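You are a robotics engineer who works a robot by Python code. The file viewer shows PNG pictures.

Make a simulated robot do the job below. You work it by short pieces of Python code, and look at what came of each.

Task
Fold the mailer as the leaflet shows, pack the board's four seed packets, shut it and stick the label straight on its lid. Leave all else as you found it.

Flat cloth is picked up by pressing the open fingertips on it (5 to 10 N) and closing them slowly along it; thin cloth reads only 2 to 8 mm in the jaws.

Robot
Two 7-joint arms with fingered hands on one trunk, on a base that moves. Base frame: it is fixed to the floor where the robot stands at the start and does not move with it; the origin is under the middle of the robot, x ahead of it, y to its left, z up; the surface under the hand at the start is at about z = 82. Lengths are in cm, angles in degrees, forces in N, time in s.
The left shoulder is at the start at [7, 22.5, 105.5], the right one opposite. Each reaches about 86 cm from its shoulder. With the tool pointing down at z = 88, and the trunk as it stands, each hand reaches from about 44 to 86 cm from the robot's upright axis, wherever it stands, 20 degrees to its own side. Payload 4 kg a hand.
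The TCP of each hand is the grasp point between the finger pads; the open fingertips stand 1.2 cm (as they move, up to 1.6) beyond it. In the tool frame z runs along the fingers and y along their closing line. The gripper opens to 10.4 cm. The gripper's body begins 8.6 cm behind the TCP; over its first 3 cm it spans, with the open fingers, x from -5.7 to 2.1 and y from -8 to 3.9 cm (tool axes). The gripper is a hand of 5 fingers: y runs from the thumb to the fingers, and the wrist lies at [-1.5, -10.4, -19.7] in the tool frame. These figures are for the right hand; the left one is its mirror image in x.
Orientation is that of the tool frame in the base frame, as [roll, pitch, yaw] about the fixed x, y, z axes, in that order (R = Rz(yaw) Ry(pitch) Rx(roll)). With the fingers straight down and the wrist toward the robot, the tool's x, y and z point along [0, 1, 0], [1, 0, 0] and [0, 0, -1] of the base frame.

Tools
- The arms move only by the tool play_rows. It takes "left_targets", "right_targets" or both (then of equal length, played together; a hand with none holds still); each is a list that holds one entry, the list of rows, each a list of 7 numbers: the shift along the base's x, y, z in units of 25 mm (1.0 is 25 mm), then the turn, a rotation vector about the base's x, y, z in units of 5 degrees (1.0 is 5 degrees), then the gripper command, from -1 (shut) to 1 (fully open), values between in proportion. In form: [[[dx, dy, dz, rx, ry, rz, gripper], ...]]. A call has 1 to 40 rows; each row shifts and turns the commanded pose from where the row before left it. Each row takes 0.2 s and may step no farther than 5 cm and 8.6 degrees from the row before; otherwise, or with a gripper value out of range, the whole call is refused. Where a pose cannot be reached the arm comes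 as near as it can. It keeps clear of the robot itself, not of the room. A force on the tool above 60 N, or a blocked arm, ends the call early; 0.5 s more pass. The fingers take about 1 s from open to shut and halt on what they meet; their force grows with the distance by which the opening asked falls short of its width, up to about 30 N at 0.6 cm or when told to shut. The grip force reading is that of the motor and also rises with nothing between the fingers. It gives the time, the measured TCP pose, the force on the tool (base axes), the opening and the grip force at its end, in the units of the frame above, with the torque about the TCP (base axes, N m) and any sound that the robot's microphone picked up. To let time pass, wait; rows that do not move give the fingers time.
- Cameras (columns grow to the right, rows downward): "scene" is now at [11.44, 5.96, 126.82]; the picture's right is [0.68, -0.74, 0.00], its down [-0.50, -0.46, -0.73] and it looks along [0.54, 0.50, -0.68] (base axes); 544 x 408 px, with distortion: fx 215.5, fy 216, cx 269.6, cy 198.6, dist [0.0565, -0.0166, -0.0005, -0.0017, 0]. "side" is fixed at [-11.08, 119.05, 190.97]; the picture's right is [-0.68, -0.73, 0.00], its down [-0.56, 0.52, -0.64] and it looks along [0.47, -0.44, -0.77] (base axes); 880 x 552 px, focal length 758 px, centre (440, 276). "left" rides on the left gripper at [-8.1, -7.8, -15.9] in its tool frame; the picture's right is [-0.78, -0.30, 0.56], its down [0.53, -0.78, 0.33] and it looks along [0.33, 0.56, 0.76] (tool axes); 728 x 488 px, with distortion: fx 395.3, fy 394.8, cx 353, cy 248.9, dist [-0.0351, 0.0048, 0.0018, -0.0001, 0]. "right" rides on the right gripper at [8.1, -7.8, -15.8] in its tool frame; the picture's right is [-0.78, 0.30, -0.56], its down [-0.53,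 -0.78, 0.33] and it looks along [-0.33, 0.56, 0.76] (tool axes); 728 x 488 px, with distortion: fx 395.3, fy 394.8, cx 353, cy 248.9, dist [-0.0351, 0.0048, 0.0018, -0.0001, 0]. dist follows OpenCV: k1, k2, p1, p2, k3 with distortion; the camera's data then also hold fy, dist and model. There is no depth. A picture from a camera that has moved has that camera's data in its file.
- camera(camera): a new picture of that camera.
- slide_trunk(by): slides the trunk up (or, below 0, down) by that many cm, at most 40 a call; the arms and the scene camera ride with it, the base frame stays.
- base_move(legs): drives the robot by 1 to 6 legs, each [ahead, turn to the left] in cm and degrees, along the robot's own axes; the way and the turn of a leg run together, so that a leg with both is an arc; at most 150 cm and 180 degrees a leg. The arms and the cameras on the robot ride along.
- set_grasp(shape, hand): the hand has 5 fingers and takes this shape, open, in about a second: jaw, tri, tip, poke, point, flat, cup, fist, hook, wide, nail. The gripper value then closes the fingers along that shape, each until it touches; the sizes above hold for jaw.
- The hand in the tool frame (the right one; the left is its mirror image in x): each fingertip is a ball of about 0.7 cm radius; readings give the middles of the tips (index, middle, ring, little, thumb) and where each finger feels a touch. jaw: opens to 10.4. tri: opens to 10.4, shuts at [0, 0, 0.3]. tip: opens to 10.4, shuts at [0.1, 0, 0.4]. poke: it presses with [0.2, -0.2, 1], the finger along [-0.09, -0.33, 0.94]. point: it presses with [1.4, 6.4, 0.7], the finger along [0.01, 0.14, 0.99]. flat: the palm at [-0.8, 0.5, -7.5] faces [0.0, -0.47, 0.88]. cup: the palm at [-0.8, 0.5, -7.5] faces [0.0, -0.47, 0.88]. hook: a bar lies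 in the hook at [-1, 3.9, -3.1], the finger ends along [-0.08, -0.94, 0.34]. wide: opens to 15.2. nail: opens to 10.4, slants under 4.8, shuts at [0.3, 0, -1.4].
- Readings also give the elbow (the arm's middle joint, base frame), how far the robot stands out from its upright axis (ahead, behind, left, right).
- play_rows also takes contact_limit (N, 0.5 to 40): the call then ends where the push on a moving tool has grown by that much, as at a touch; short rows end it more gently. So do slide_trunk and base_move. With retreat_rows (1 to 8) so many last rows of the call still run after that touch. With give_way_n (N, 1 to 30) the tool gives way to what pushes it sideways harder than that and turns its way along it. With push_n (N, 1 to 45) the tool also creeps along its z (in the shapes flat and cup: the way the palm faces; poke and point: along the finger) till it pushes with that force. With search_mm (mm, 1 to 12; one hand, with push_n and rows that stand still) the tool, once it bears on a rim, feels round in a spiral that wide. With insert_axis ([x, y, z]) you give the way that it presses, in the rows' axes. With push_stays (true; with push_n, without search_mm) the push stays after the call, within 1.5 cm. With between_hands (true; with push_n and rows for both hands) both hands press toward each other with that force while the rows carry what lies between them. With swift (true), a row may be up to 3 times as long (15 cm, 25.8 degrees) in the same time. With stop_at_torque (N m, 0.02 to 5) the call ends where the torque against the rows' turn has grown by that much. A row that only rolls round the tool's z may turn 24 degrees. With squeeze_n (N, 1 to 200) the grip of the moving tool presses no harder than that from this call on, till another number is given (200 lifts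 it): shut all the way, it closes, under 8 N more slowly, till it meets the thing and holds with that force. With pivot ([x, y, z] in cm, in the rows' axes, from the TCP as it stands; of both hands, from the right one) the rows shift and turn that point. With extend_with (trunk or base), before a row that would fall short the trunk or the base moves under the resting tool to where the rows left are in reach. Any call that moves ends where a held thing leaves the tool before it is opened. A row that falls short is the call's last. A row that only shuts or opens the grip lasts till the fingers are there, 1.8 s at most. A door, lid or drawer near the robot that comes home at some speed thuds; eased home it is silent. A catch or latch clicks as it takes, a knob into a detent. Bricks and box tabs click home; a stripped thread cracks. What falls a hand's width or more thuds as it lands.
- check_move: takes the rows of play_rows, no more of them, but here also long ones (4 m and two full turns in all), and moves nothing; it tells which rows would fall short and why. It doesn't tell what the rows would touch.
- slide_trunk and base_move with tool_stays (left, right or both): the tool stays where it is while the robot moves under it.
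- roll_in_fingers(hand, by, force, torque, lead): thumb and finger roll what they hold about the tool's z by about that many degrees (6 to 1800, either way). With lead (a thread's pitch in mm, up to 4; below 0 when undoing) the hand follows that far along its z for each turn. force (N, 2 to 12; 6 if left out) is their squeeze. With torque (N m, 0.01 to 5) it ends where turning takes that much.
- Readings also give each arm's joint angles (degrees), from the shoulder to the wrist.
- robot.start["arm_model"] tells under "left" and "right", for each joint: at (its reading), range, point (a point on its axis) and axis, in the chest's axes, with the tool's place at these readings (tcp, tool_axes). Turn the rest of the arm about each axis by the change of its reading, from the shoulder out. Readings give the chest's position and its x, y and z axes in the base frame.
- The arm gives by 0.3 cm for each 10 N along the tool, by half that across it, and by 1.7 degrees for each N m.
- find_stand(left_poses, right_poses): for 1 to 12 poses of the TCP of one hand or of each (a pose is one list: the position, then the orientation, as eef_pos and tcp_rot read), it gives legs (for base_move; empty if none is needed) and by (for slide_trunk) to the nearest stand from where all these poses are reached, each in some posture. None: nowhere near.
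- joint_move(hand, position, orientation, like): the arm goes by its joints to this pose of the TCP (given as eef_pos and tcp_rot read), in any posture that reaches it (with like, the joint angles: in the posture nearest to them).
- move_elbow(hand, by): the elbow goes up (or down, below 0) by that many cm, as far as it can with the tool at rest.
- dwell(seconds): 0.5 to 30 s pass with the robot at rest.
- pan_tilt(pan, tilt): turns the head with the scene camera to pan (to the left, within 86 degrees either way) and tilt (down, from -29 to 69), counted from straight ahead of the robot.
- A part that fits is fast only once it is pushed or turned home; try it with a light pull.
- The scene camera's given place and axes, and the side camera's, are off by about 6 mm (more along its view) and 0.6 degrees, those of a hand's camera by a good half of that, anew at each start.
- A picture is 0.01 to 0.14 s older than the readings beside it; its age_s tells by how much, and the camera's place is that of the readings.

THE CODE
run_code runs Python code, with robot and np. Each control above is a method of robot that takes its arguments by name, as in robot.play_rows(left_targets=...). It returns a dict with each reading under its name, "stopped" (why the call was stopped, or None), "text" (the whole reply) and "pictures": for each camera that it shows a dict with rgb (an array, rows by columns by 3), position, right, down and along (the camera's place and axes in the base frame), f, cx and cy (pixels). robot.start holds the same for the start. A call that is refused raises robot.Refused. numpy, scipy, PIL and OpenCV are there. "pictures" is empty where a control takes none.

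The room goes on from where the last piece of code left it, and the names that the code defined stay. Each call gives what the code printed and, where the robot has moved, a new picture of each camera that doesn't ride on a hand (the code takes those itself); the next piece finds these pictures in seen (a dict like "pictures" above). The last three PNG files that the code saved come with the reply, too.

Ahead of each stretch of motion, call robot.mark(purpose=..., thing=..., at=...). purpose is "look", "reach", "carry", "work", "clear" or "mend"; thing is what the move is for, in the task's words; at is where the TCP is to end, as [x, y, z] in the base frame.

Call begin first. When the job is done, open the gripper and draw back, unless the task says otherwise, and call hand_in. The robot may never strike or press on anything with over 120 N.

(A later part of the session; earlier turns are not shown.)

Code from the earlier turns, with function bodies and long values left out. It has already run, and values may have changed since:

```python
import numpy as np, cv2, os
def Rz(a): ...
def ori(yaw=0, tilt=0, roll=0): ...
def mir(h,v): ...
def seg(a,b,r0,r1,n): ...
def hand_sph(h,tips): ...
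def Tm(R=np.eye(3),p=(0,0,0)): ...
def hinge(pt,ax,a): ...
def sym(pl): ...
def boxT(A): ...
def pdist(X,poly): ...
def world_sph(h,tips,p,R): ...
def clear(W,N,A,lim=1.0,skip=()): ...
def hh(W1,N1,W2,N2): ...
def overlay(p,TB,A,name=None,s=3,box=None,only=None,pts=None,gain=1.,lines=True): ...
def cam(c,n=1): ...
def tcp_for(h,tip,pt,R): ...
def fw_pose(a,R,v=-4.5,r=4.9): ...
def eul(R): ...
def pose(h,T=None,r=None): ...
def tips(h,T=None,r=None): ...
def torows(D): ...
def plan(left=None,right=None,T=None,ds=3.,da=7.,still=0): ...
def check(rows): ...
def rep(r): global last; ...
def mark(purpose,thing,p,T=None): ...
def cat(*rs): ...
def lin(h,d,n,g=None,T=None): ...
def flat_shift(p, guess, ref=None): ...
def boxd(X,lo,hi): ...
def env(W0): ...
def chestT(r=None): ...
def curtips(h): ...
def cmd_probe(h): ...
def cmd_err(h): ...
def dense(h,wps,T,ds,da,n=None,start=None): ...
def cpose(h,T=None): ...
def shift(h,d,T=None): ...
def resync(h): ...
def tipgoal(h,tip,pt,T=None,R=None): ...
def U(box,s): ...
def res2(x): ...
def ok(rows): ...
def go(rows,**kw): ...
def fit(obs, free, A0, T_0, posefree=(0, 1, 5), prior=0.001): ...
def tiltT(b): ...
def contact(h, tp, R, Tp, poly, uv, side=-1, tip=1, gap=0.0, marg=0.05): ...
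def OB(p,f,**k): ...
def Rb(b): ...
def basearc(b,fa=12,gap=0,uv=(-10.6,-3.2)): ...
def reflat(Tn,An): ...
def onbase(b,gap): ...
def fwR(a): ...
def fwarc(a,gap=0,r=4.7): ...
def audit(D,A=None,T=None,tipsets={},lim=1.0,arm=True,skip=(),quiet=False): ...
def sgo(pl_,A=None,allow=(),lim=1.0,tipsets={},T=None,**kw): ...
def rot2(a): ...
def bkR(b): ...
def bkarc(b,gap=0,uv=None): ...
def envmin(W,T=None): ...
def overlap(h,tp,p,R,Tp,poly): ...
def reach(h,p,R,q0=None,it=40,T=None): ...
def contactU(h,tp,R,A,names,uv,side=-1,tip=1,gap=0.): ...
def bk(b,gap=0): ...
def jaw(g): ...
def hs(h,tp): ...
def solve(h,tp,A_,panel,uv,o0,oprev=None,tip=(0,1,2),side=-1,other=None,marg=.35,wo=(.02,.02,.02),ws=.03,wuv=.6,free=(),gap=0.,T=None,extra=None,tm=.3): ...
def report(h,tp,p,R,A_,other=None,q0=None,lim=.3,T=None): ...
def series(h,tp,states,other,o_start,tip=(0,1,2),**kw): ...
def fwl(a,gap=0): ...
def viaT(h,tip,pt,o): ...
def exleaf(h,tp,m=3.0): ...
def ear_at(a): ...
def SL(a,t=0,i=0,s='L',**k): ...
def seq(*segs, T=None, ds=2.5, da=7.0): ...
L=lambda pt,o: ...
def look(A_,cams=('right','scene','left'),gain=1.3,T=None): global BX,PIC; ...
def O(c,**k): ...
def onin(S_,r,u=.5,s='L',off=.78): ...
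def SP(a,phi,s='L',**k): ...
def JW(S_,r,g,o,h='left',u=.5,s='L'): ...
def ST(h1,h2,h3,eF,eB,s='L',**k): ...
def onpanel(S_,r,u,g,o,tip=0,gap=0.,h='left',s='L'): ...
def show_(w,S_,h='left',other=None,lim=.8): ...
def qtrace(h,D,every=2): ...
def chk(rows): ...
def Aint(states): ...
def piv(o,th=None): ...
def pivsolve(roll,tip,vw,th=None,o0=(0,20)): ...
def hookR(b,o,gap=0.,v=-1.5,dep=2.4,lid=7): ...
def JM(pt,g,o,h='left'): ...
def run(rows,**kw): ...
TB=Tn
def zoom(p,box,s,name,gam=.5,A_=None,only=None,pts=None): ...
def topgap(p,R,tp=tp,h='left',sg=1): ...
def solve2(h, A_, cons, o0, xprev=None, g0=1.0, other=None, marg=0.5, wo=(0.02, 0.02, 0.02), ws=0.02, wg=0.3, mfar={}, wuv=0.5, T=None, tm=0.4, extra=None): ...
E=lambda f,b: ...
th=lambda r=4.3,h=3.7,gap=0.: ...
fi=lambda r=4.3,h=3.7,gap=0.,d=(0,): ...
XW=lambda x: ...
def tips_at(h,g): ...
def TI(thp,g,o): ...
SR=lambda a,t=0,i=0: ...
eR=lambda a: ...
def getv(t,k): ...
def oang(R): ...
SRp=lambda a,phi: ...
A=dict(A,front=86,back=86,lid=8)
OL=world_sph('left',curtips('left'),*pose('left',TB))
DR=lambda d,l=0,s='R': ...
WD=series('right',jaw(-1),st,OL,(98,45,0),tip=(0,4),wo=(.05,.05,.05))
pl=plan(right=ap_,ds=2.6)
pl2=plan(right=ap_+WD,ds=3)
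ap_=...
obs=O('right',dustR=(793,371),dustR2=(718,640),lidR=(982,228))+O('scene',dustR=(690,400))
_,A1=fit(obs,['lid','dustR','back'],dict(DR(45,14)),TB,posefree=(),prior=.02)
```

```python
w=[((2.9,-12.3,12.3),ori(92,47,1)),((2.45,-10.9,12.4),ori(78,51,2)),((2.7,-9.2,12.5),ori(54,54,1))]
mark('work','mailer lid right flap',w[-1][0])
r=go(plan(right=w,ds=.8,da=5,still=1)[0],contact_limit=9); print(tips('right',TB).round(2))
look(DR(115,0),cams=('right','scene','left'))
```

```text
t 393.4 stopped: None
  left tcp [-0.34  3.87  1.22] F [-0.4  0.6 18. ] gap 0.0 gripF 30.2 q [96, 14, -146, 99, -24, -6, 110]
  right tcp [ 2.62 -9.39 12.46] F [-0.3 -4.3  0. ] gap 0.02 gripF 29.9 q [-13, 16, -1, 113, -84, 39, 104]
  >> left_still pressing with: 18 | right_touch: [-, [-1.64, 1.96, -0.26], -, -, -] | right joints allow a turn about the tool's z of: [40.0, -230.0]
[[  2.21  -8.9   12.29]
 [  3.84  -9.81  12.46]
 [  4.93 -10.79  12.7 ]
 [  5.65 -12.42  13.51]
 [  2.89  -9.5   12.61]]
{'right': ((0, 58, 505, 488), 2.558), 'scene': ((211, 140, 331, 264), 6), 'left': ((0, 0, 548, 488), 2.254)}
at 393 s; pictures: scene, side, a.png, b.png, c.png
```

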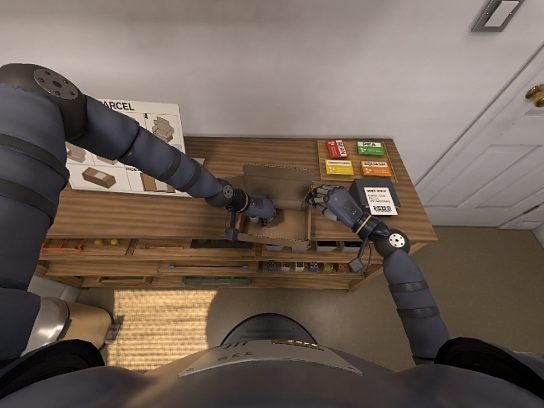

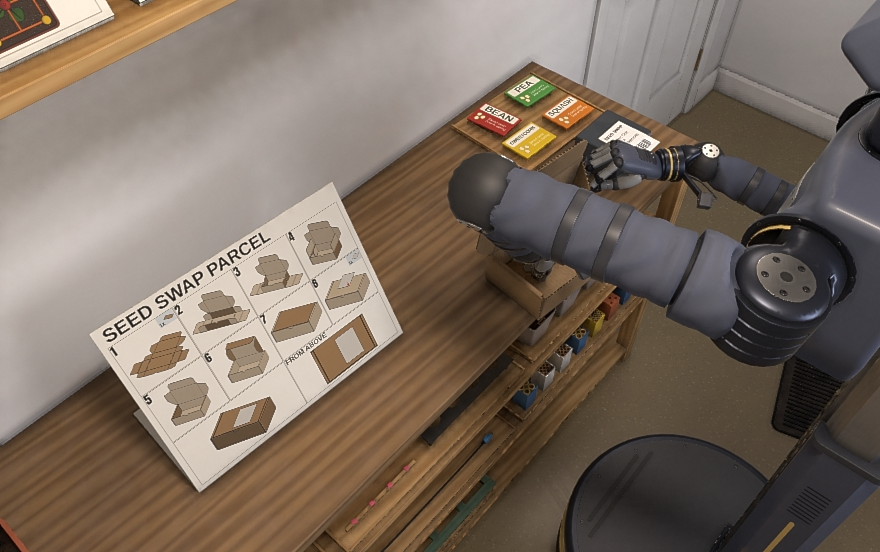

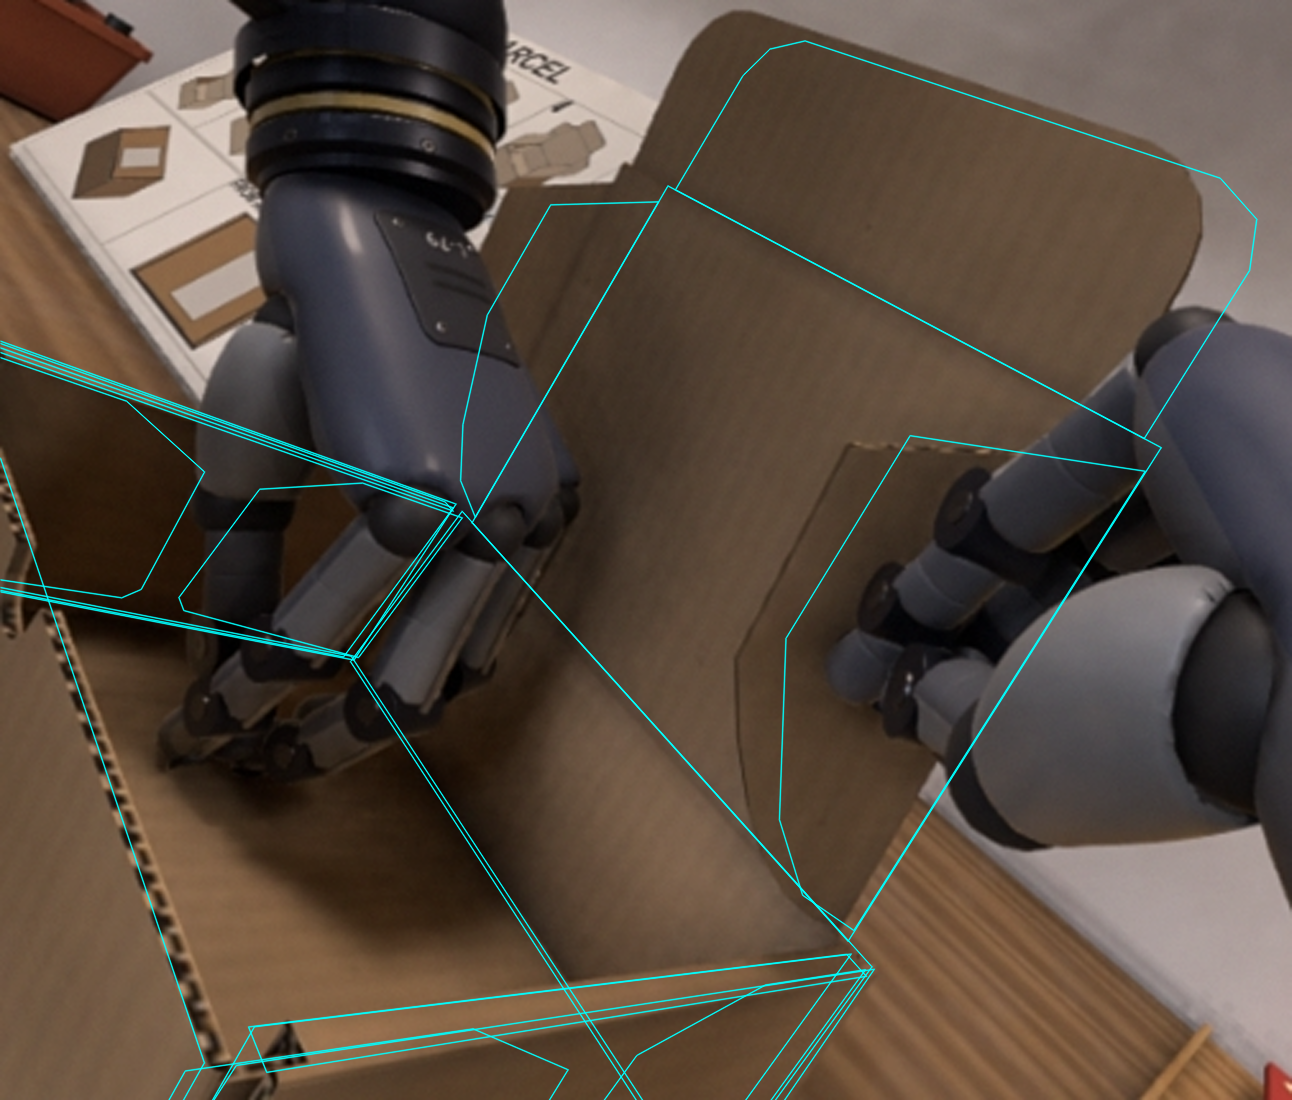

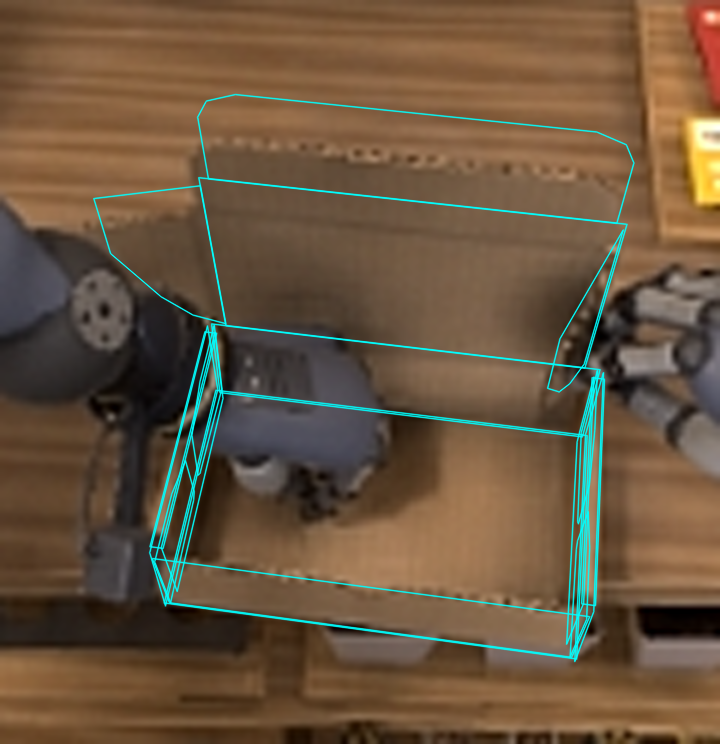

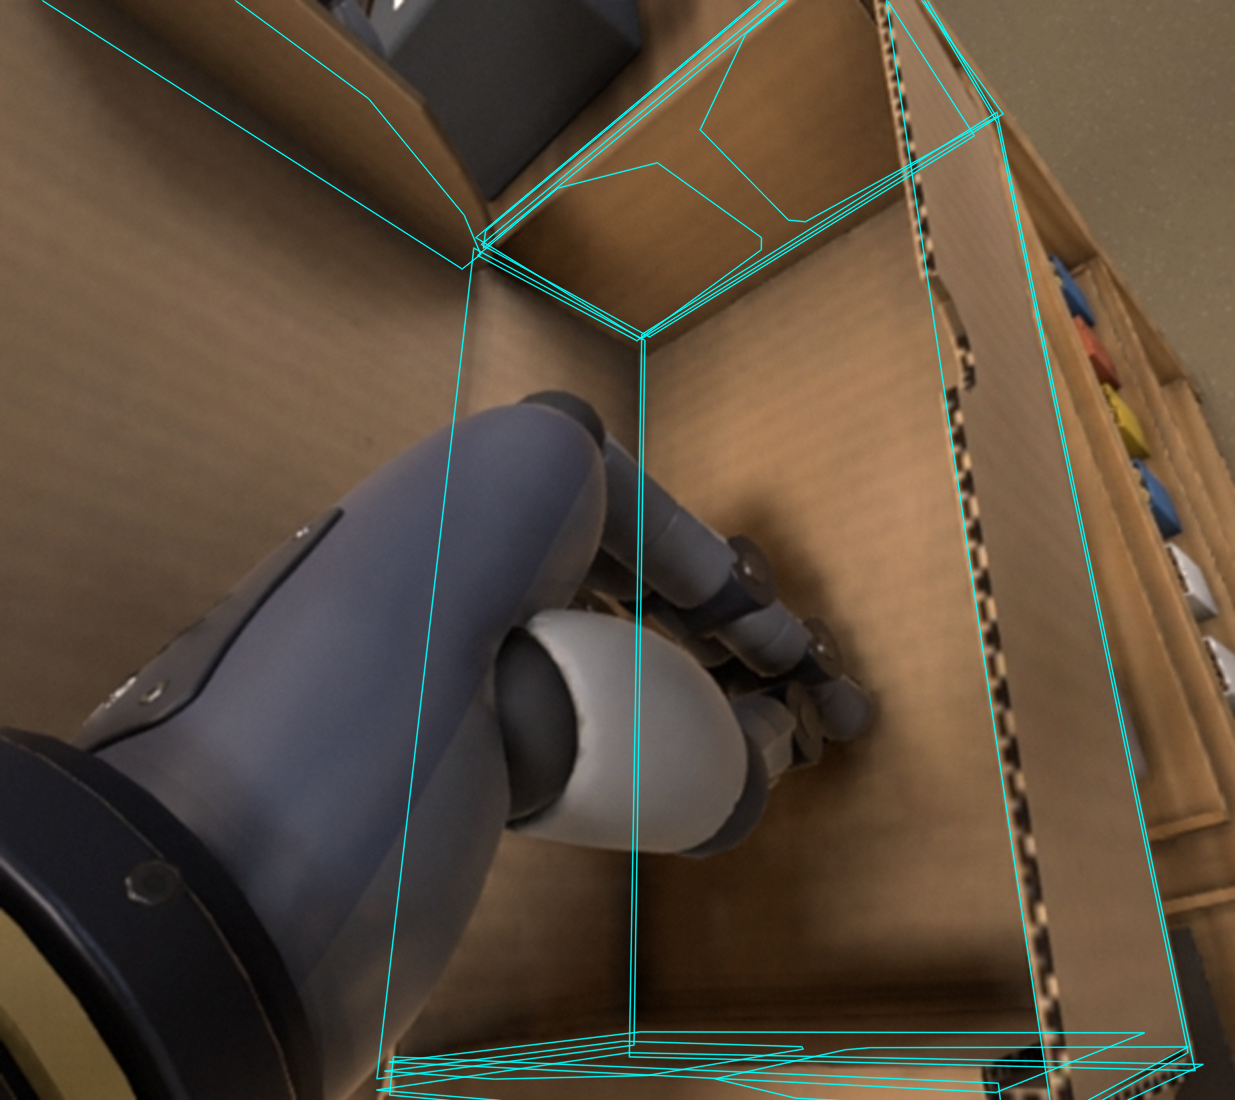

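```python
obs=O('right',dustR=(848,444),dustR2=(736,660),lidL=(628,163),notchR=(52,610),fwR=(222,1068))+O('scene',dustL=(87,228),fwR=(590,607),fwL=(153,556))+O('left',notchR=(925,275),notchL=(950,392))
TB1,A1=fit(obs,['lid','dustR','front'],dict(DR(115,6),back=87),TB,prior=.02)
for c,n in zip(('right','scene','left'),'abc'): overlay(PIC[c],TB1,A1,n+'.png',gain=1.3,box=BX[c][0],s=BX[c][1])
```

```text
pose [-0.52 -0.03  0.    0.    0.    0.27] {'lid': 12.4, 'dustR': 114.8, 'front': 92.1} res [0.7 1.5 1.9 1.8 1.2 0.2 1.  0.3 1.1 4.5]
at 393 s; pictures: a.png, b.png, c.png
```

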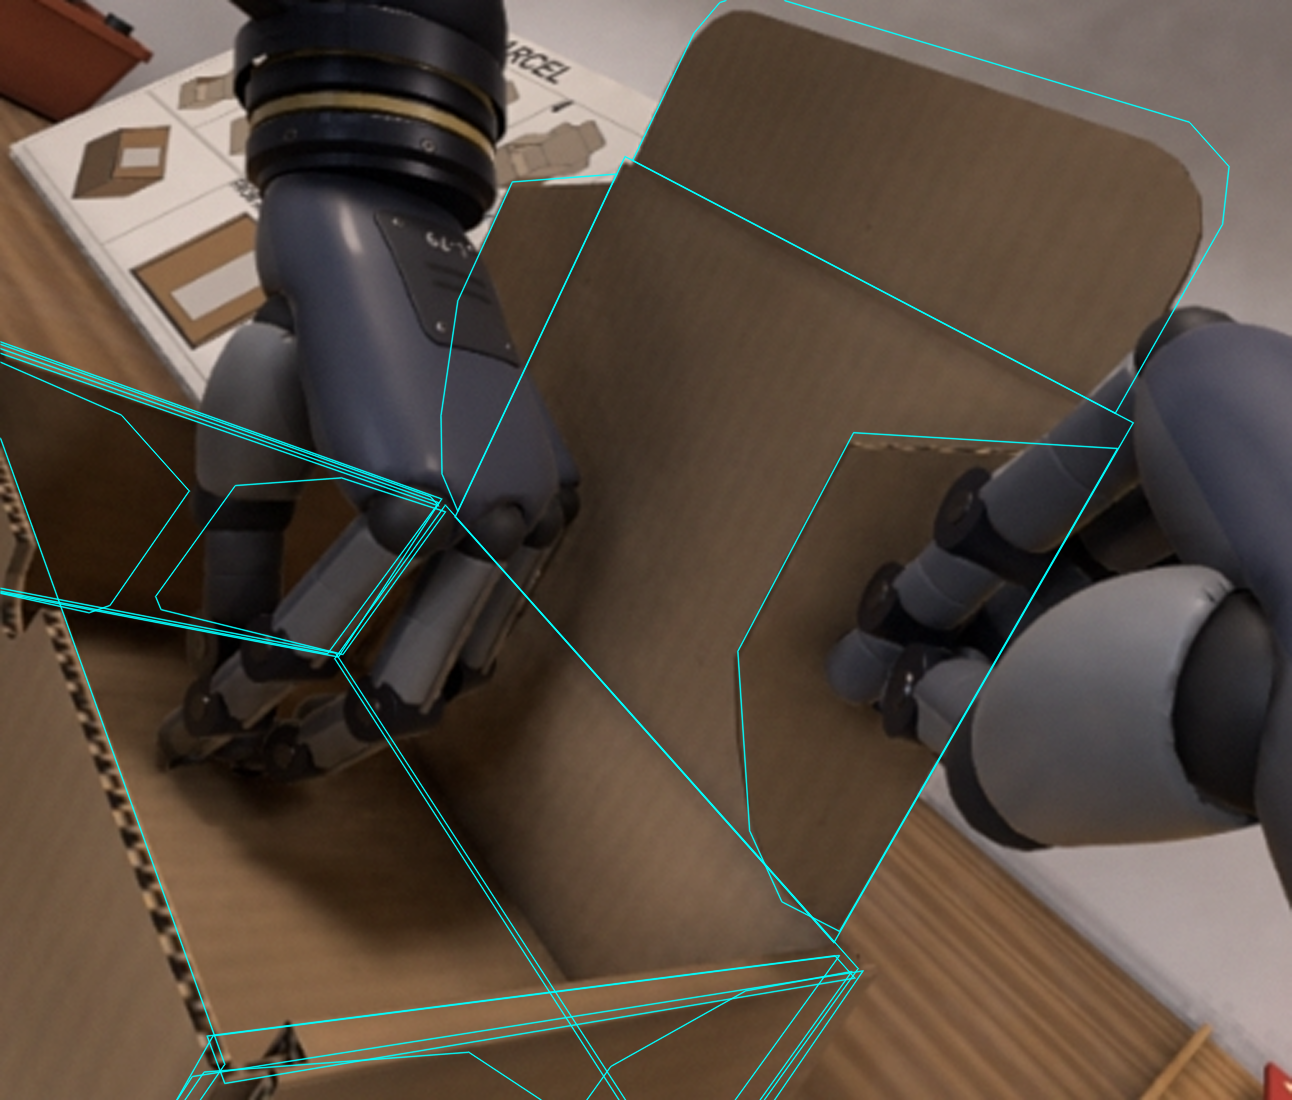

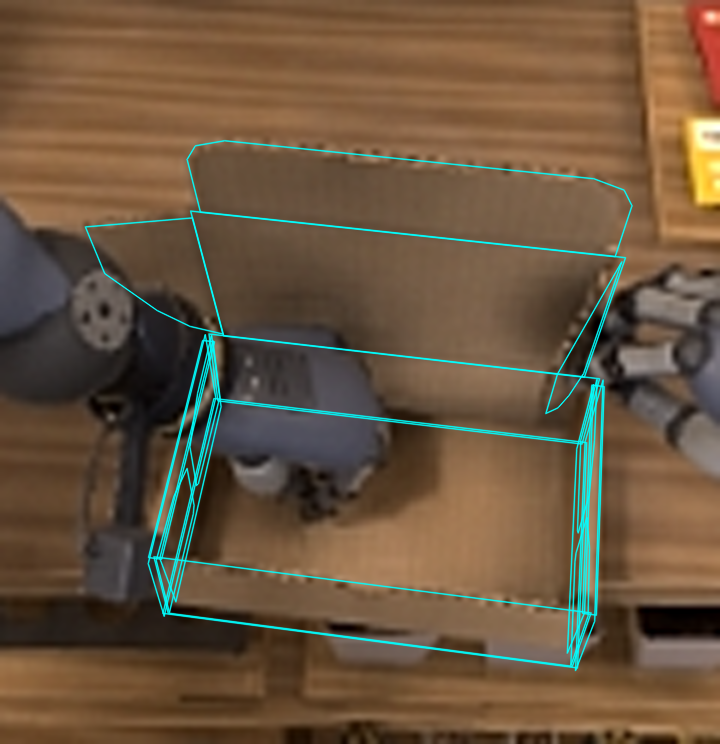

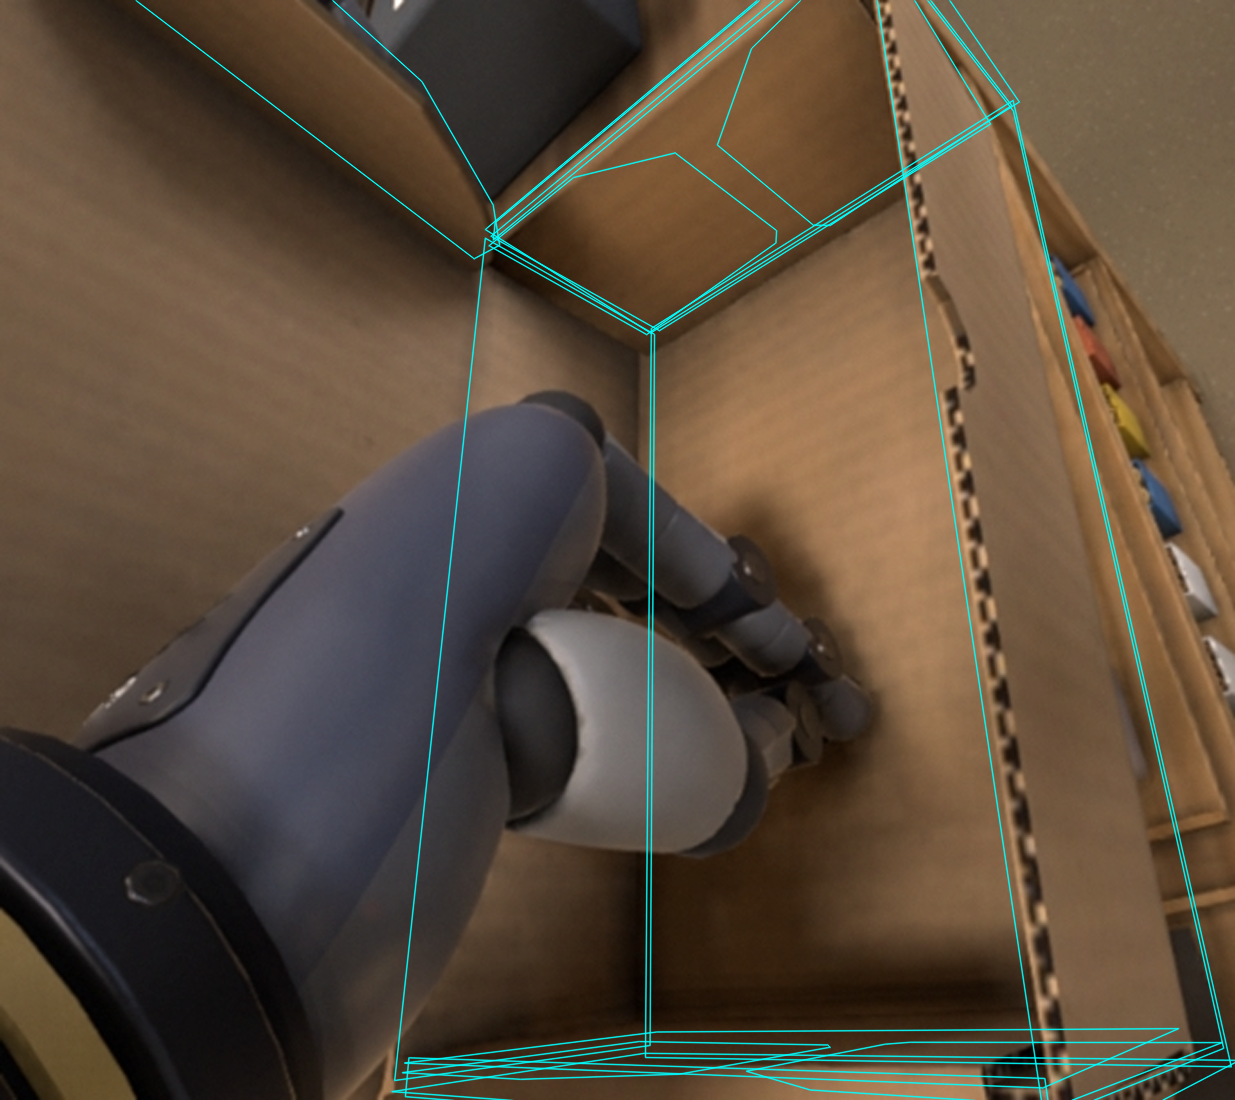

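```python
w=[((3.1,-7.7,12.1),ori(32,55,1)),((4.4,-6.6,11.9),ori(14,54,0)),((6.0,-6.2,11.8),ori(3,52,0))]
pl=plan(right=w,ds=.8,da=5.5,still=1); print(qtrace('right',pl[1])); audit(pl[1],DR(160,-8),lim=1)
mark('work','mailer lid right flap',w[-1][0])
r=go(pl[0],contact_limit=9); print(tips('right',TB).round(2))
look(DR(160,-8),cams=('right','scene','left'))
```

```text
[[-14, -2, -82, 38, 102], [-17, -6, -90, 24, 105], [-21, -9, -104, 14, 111], [-23, -6, -118, 14, 109], [-25, -6, -122, 8, 101], [-24, -6, -128, 2, 98, np.float64(5.9)]]
rows 10 {'right dustR': (-0.88, 'index', 10), 'right reach': (-16.97, '[-24.0, -22.0, -5.0, 113.0, -125.0, 2.0, 94.0]', 10), 'right lid': (0.2, 'middle', 10)}
t 396.5 stopped: None
  left tcp [-0.33  3.88  1.22] F [-0.1 -1.3 17.6] gap 0.0 gripF 30.4 q [96, 14, -146, 99, -24, -6, 110]
  right tcp [ 5.95 -6.2  11.76] F [-1.2 -0.2  1.3] gap 0.02 gripF 30.2 q [-7, 12, -38, 114, -72, -47, 74]
  >> left_still pressing with: 18 | right joints allow a turn about the tool's z of: [40.0, -310.0]
[[  6.07  -5.58  11.57]
 [  6.39  -7.41  11.78]
 [  6.33  -8.88  12.04]
 [  5.54 -10.45  12.91]
 [  6.03  -6.48  11.91]]
{'right': ((0, 0, 527, 488), 2.254), 'scene': ((212, 132, 331, 264), 6), 'left': ((0, 0, 548, 488), 2.254)}
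at 397 s; pictures: scene, side, a.png, b.png, c.png
```

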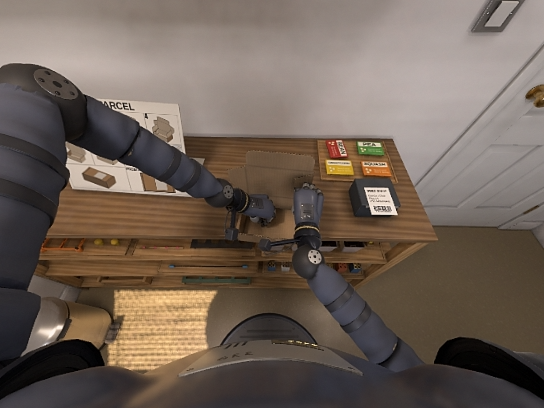

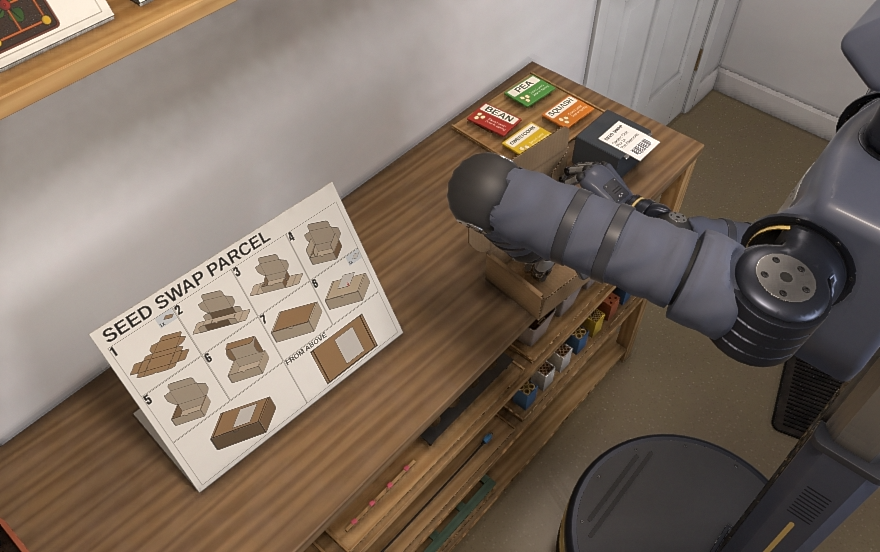

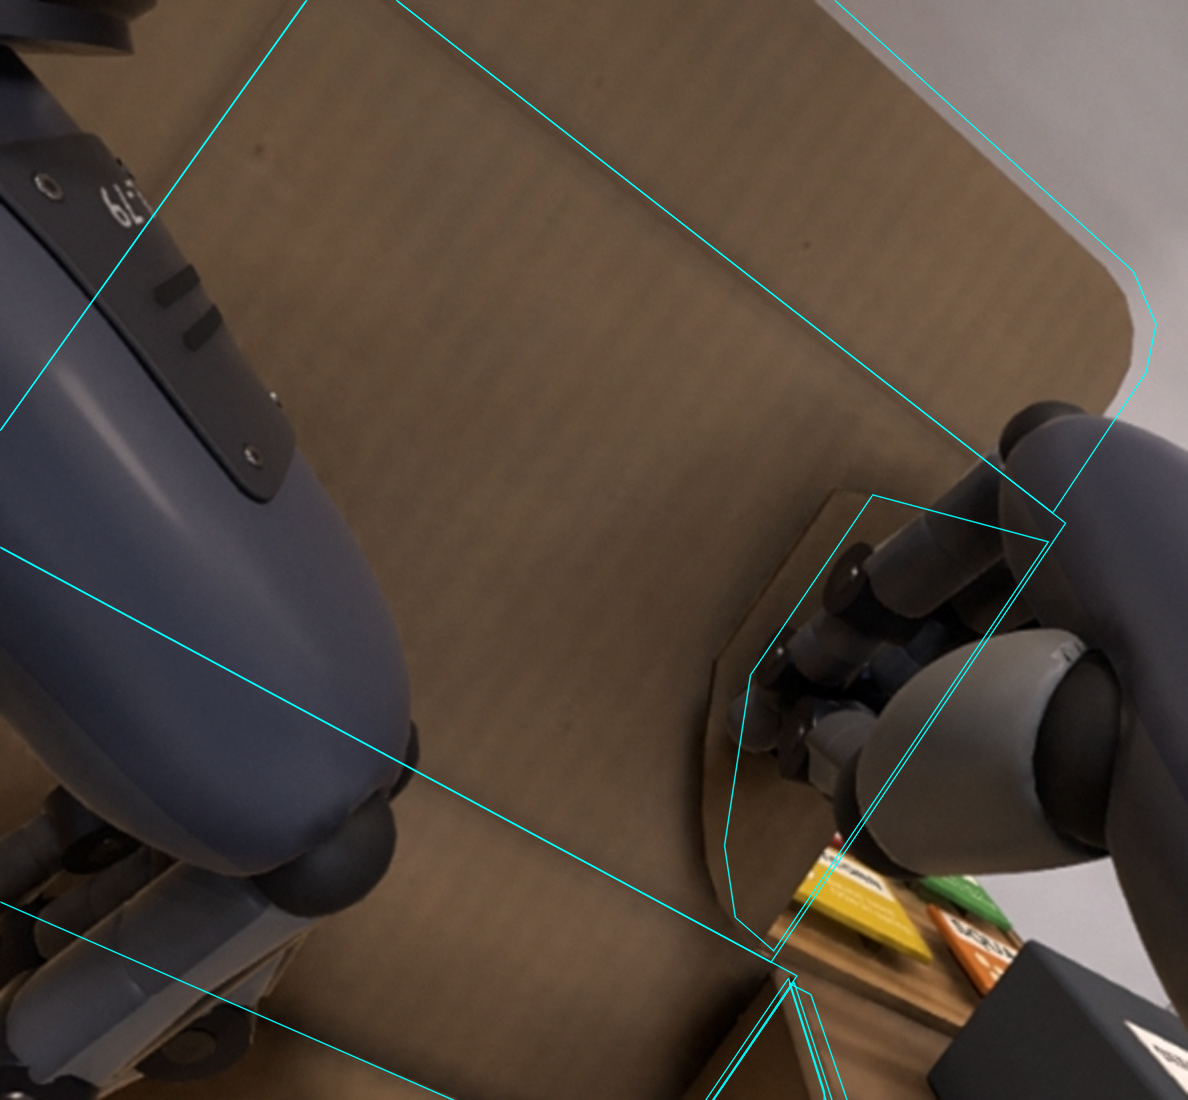

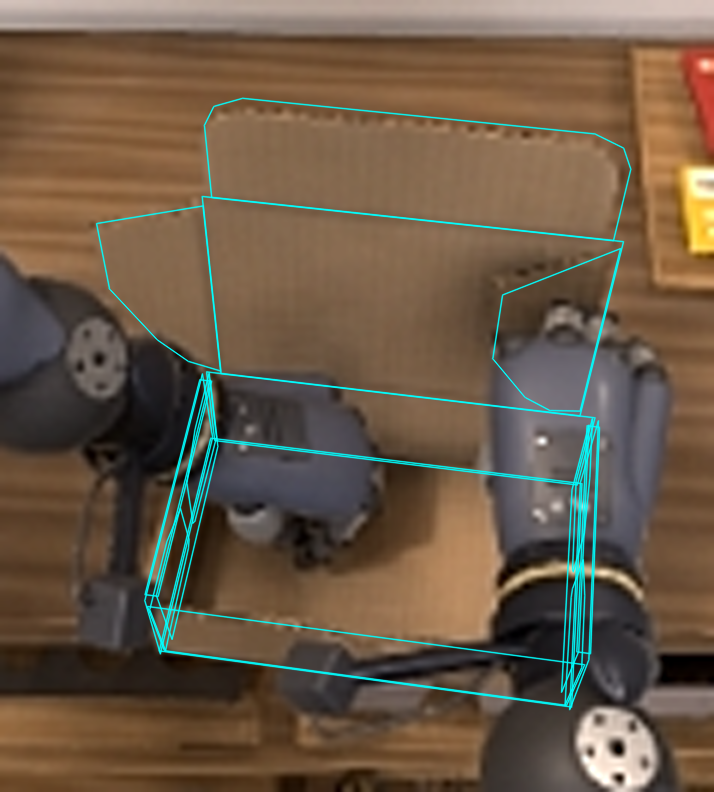

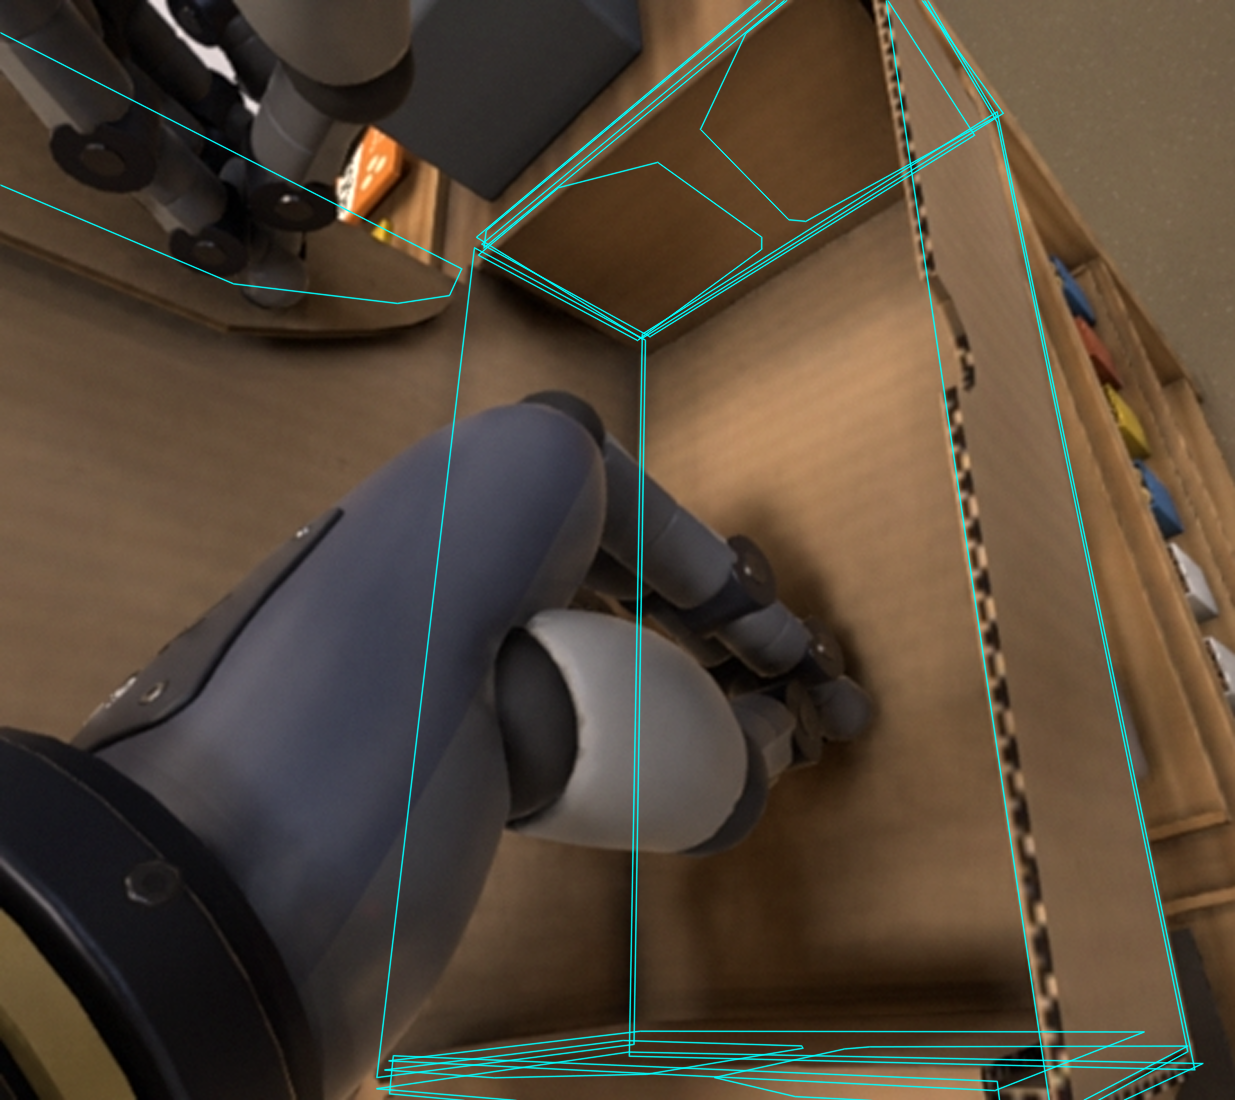

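```python
A=dict(A,back=86,lid=13,dustR=93)
HR=(np.array((1.5,-2.6,1.1)),ori(18,0,0)); OR=world_sph('right',curtips('right'),*HR)
print('holder',end=''); report('right',curtips('right'),*HR,A,lim=1.5)
tpl=curtips('left')
uvd=(18.9,13.9)
st=[(DR(0,0,'L'),'dustL',uvd,(-98,38,0)),(DR(25,6,'L'),'dustL',uvd,(-98,38,0)),(DR(55,8,'L'),'dustL',uvd,(-95,40,0)),(DR(88,4,'L'),'dustL',uvd,(-80,46,0)),(DR(116,0,'L'),'dustL',uvd,(-58,50,0)),(DR(142,-6,'L'),'dustL',uvd,(-42,50,0)),(DR(166,-12,'L'),'dustL',uvd,(-30,50,0))]
WL=series('left',tpl,st,OR,(-98,38,0),tip=(0,1,2),wo=(.05,.05,.05),extra=exleaf('left',tpl))
for p,R in WL: print((mir('left',tpl)@R.T+p).round(1).tolist())
```

```text
holder   tcp [ 1.5 -2.6  1.1] {'base': (0.12, 'middle'), 'back': (0.48, 'ring'), 'lid': (0.17, 'palm'), 'dustR': (0.82, 'palm')} {'table': 0.3} hh None [13, 15, -43, 109, -2, -77, 37] 
{'dustL': 0} ori [-94.  37.  -4.] cost 0.06   tcp [ 7.5 13.9 12.4] {'dustL': (-0.03, 'index')} {} hh 13.4 [65, 32, -85, 52, -25, 78, 77] 
{'dustL': 25} ori [-97.  38.  -2.] cost 0.01   tcp [ 5.1 13.8 11.8] {'dustL': (-0.05, 'index')} {} hh 12.5 [60, 35, -79, 57, -30, 79, 76] 
{'dustL': 55} ori [-94.  43.  -2.] cost 0.06   tcp [ 2.9 13.  11.2] {'dustL': (-0.04, 'index')} {} hh 11.5 [53, 38, -74, 64, -28, 75, 75] 
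{'dustL': 88} ori [-85.  54.  -2.] cost 0.23   tcp [ 1.  11.2 11. ] {'dustL': (-0.1, 'middle')} {} hh 10.1 [41, 42, -66, 73, -21, 67, 69] 
{'dustL': 116} ori [-65.  59.  -0.] cost 0.36   tcp [ 0.9  8.7 11.2] {'dustL': (-0.11, 'middle')} {} hh 8.0 [25, 45, -55, 90, -13, 42, 57] 
{'dustL': 142} ori [-48.  58.   1.] cost 0.26   tcp [ 2.1  6.2 11.7] {'dustL': (-0.1, 'middle')} {} hh 5.5 [13, 41, -46, 102, -9, 19, 45] 
{'dustL': 166} ori [-30.  55.   1.] cost 0.22   tcp [ 4.4  4.4 11.9] {'dustL': (-0.02, 'middle')} {} hh 3.6 [1, 26, -35, 109, -13, -3, 33] 
[[6.9, 13.9, 12.2], [8.5, 13.2, 12.4], [10.3, 13.4, 12.4], [11.9, 13.7, 13.5], [7.7, 13.7, 12.5]]
[[4.5, 13.8, 11.6], [6.1, 13.0, 11.8], [7.9, 13.2, 12.0], [9.5, 13.4, 13.0], [5.3, 13.6, 12.0]]
[[2.3, 12.9, 11.0], [3.9, 12.3, 11.2], [5.7, 12.6, 11.3], [7.3, 12.9, 12.3], [3.0, 12.8, 11.3]]
[[0.4, 11.0, 10.8], [2.1, 10.7, 11.1], [3.8, 11.3, 11.1], [5.2, 12.1, 12.1], [1.1, 11.0, 11.1]]
[[0.4, 8.3, 11.0], [2.1, 8.6, 11.4], [3.5, 9.7, 11.5], [4.6, 11.0, 12.4], [1.1, 8.6, 11.4]]
[[1.8, 5.7, 11.5], [3.3, 6.5, 11.9], [4.3, 8.0, 12.0], [4.9, 9.5, 12.9], [2.3, 6.2, 11.9]]
[[4.2, 3.9, 11.7], [5.4, 5.0, 12.2], [5.9, 6.8, 12.3], [6.1, 8.4, 13.2], [4.6, 4.5, 12.1]]
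at 397 s; pictures: none, as the robot has not moved
```

```python
HR=(np.array((.9,-2.2,1.1)),ori(18,0,0)); OR=world_sph('right',curtips('right'),*HR)
pl=seq(dict(right=[((3.4,-6.6,11.7),ori(4,50,0)),((-1.2,-6.8,11.2),ori(6,42,0))],n=5),
       dict(right=[((-2.2,-5.2,9.5),ori(10,30,0)),((-1.2,-3.2,6),ori(15,14,0)),((.9,-2.2,1.8),HR[1])],
            left=[((-.6,4.4,4),ori(-73,1,4)),((-1,6.5,9.5),ori(-78,8,3)),((-1.2,16.8,12),ori(-88,24,0)),((2.3,19.0,12.4),ori(-92,33,-2)),((7.6,18.0,12.4),ori(-94,37,-4)),(WL[0][0]+(1.1,.3,0),WL[0][1])],ds=2.6))
print(qtrace('right',pl[1],3)); print(qtrace('left',pl[1],3)); bad,w=audit(pl[1],A,lim=1.3); print(bad,chk(pl[0]))
```

```text
[[-6, -39, -73, -48, 75], [-11, -41, -67, -51, 69], [-12, -44, -56, -56, 60], [-8, -44, -41, -63, 50], [-2, -43, -27, -70, 44], [4, -42, -14, -75, 39], [11, -42, -3, -79, 35]]
[[95, -146, -22, -6, 107], [94, -145, -15, -5, 100], [98, -145, -9, -3, 94], [101, -137, -13, 12, 87], [88, -120, -18, 41, 76], [74, -105, -12, 72, 69], [70, -97, -14, 79, 72]]
rows 18 {'left table': (-0.3, 'middle', 5), 'left base': (-0.46, 'middle', 0), 'right lid': (-1.01, 'ring', 0), 'right tuck': (0.31, 'middle', 0), 'right dustR': (-1.05, 'ring', 2), 'left lid': (0.52, 'palm', 9), 'left tuck': (0.8, 'palm', 10), 'left dustL': (0.45, 'palm', 10), 'right table': (0.98, 'middle', 18), 'right base': (0.82, 'middle', 18), 'right back': (1.14, 'ring', 18)}
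[] every row is in reach
at 397 s; pictures: scene, side
```

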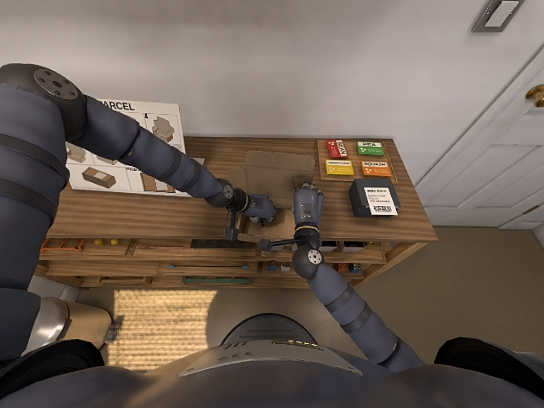

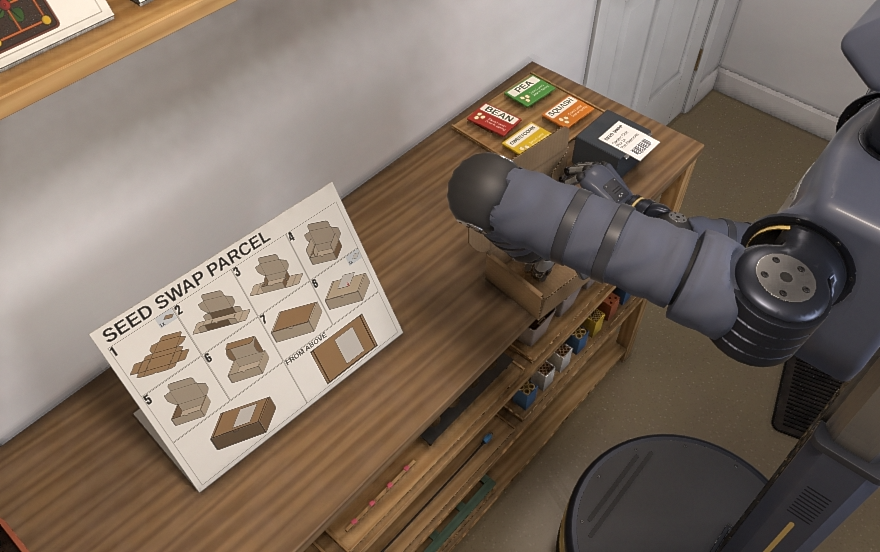

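```python
pl=seq(dict(right=[((3.4,-6.6,11.7),ori(4,50,0)),((-1.2,-6.8,11.2),ori(6,42,0))],n=5),
       dict(right=[((-2.2,-5.2,9.5),ori(10,30,0)),((-1.2,-3.2,6),ori(15,14,0)),((.9,-2.2,1.8),HR[1])],
            left=[((-1.1,4.4,4),ori(-73,1,4)),((-2.5,6.5,9.5),ori(-78,8,3)),((-2.4,17,12),ori(-88,24,0)),((2.3,19.0,12.4),ori(-92,33,-2)),((7.6,18.0,12.4),ori(-94,37,-4)),(WL[0][0]+(1.2,.3,0),WL[0][1])],ds=2.6))
mark('reach','mailer lid left flap',WL[0][0]+(1.2,.3,0))
r=sgo(pl,A,lim=1.3)
mark('work','mailer floor (hold down)',HR[0])
r=run(cat(lin('right',(0,0,-.5),2),lin('right',(0,0,0),4)),push_n=18,push_stays=True)
print(tips('left',TB).round(2)); print(tips('right',TB).round(2))
look(A,cams=('right','scene','left'))
```

```text
rows 19 {'left table': (-0.3, 'middle', 5), 'left base': (-0.46, 'middle', 0), 'right lid': (-1.01, 'ring', 0), 'right tuck': (0.31, 'middle', 0), 'right dustR': (-1.05, 'ring', 2), 'left dustL': (0.95, 'index', 18), 'right table': (0.98, 'middle', 19), 'right base': (0.82, 'middle', 19), 'right back': (1.14, 'ring', 19)}
t 401.4 stopped: None
  left tcp [ 8.8  14.17 12.35] F [-0.3 -0.3 -0.2] gap 0.0 gripF 30.0 q [73, 29, -105, 47, -8, 79, 69]
  right tcp [ 0.95 -2.33  1.83] F [ 0.  -0.2 -0.5] gap 0.02 gripF 29.8 q [10, 12, -40, 110, -3, -79, 33]
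  >> left joints allow a turn about the tool's z of: [30.0, -100.0] | right joints allow a turn about the tool's z of: [50.0, -230.0]
t 402.8 stopped: None
  left tcp [ 8.58 14.29 12.51] F [-0.3  0.4  0.4] gap 0.0 gripF 30.0 q [73, 29, -105, 47, -8, 79, 69]
  right tcp [ 1.14 -2.25  1.22] F [-1.5 -3.2 19.2] gap 0.02 gripF 29.4 q [10, 12, -40, 109, -3, -77, 33]
  >> left_mean force: [0.23, 0.74, 0.05] | right_mean force: [-1.28, -3.14, 19.3] | right_still pressing with: 18 | right joints allow a turn about the tool's z of: [40.0, -230.0]
[[ 8.   14.29 12.25]
 [ 9.57 13.58 12.46]
 [11.36 13.85 12.56]
 [12.96 14.05 13.59]
 [ 8.72 14.09 12.63]]
[[ 0.81 -1.72  0.95]
 [ 1.63 -3.42  1.02]
 [ 2.32 -4.7   1.2 ]
 [ 2.92 -6.11  2.42]
 [ 1.38 -2.47  1.26]]
{'right': ((0, 0, 728, 488), 1.786), 'scene': ((210, 145, 331, 264), 6), 'left': ((279, 22, 713, 423), 2.743)}
at 403 s; pictures: scene, side, a.png, b.png, c.png
```

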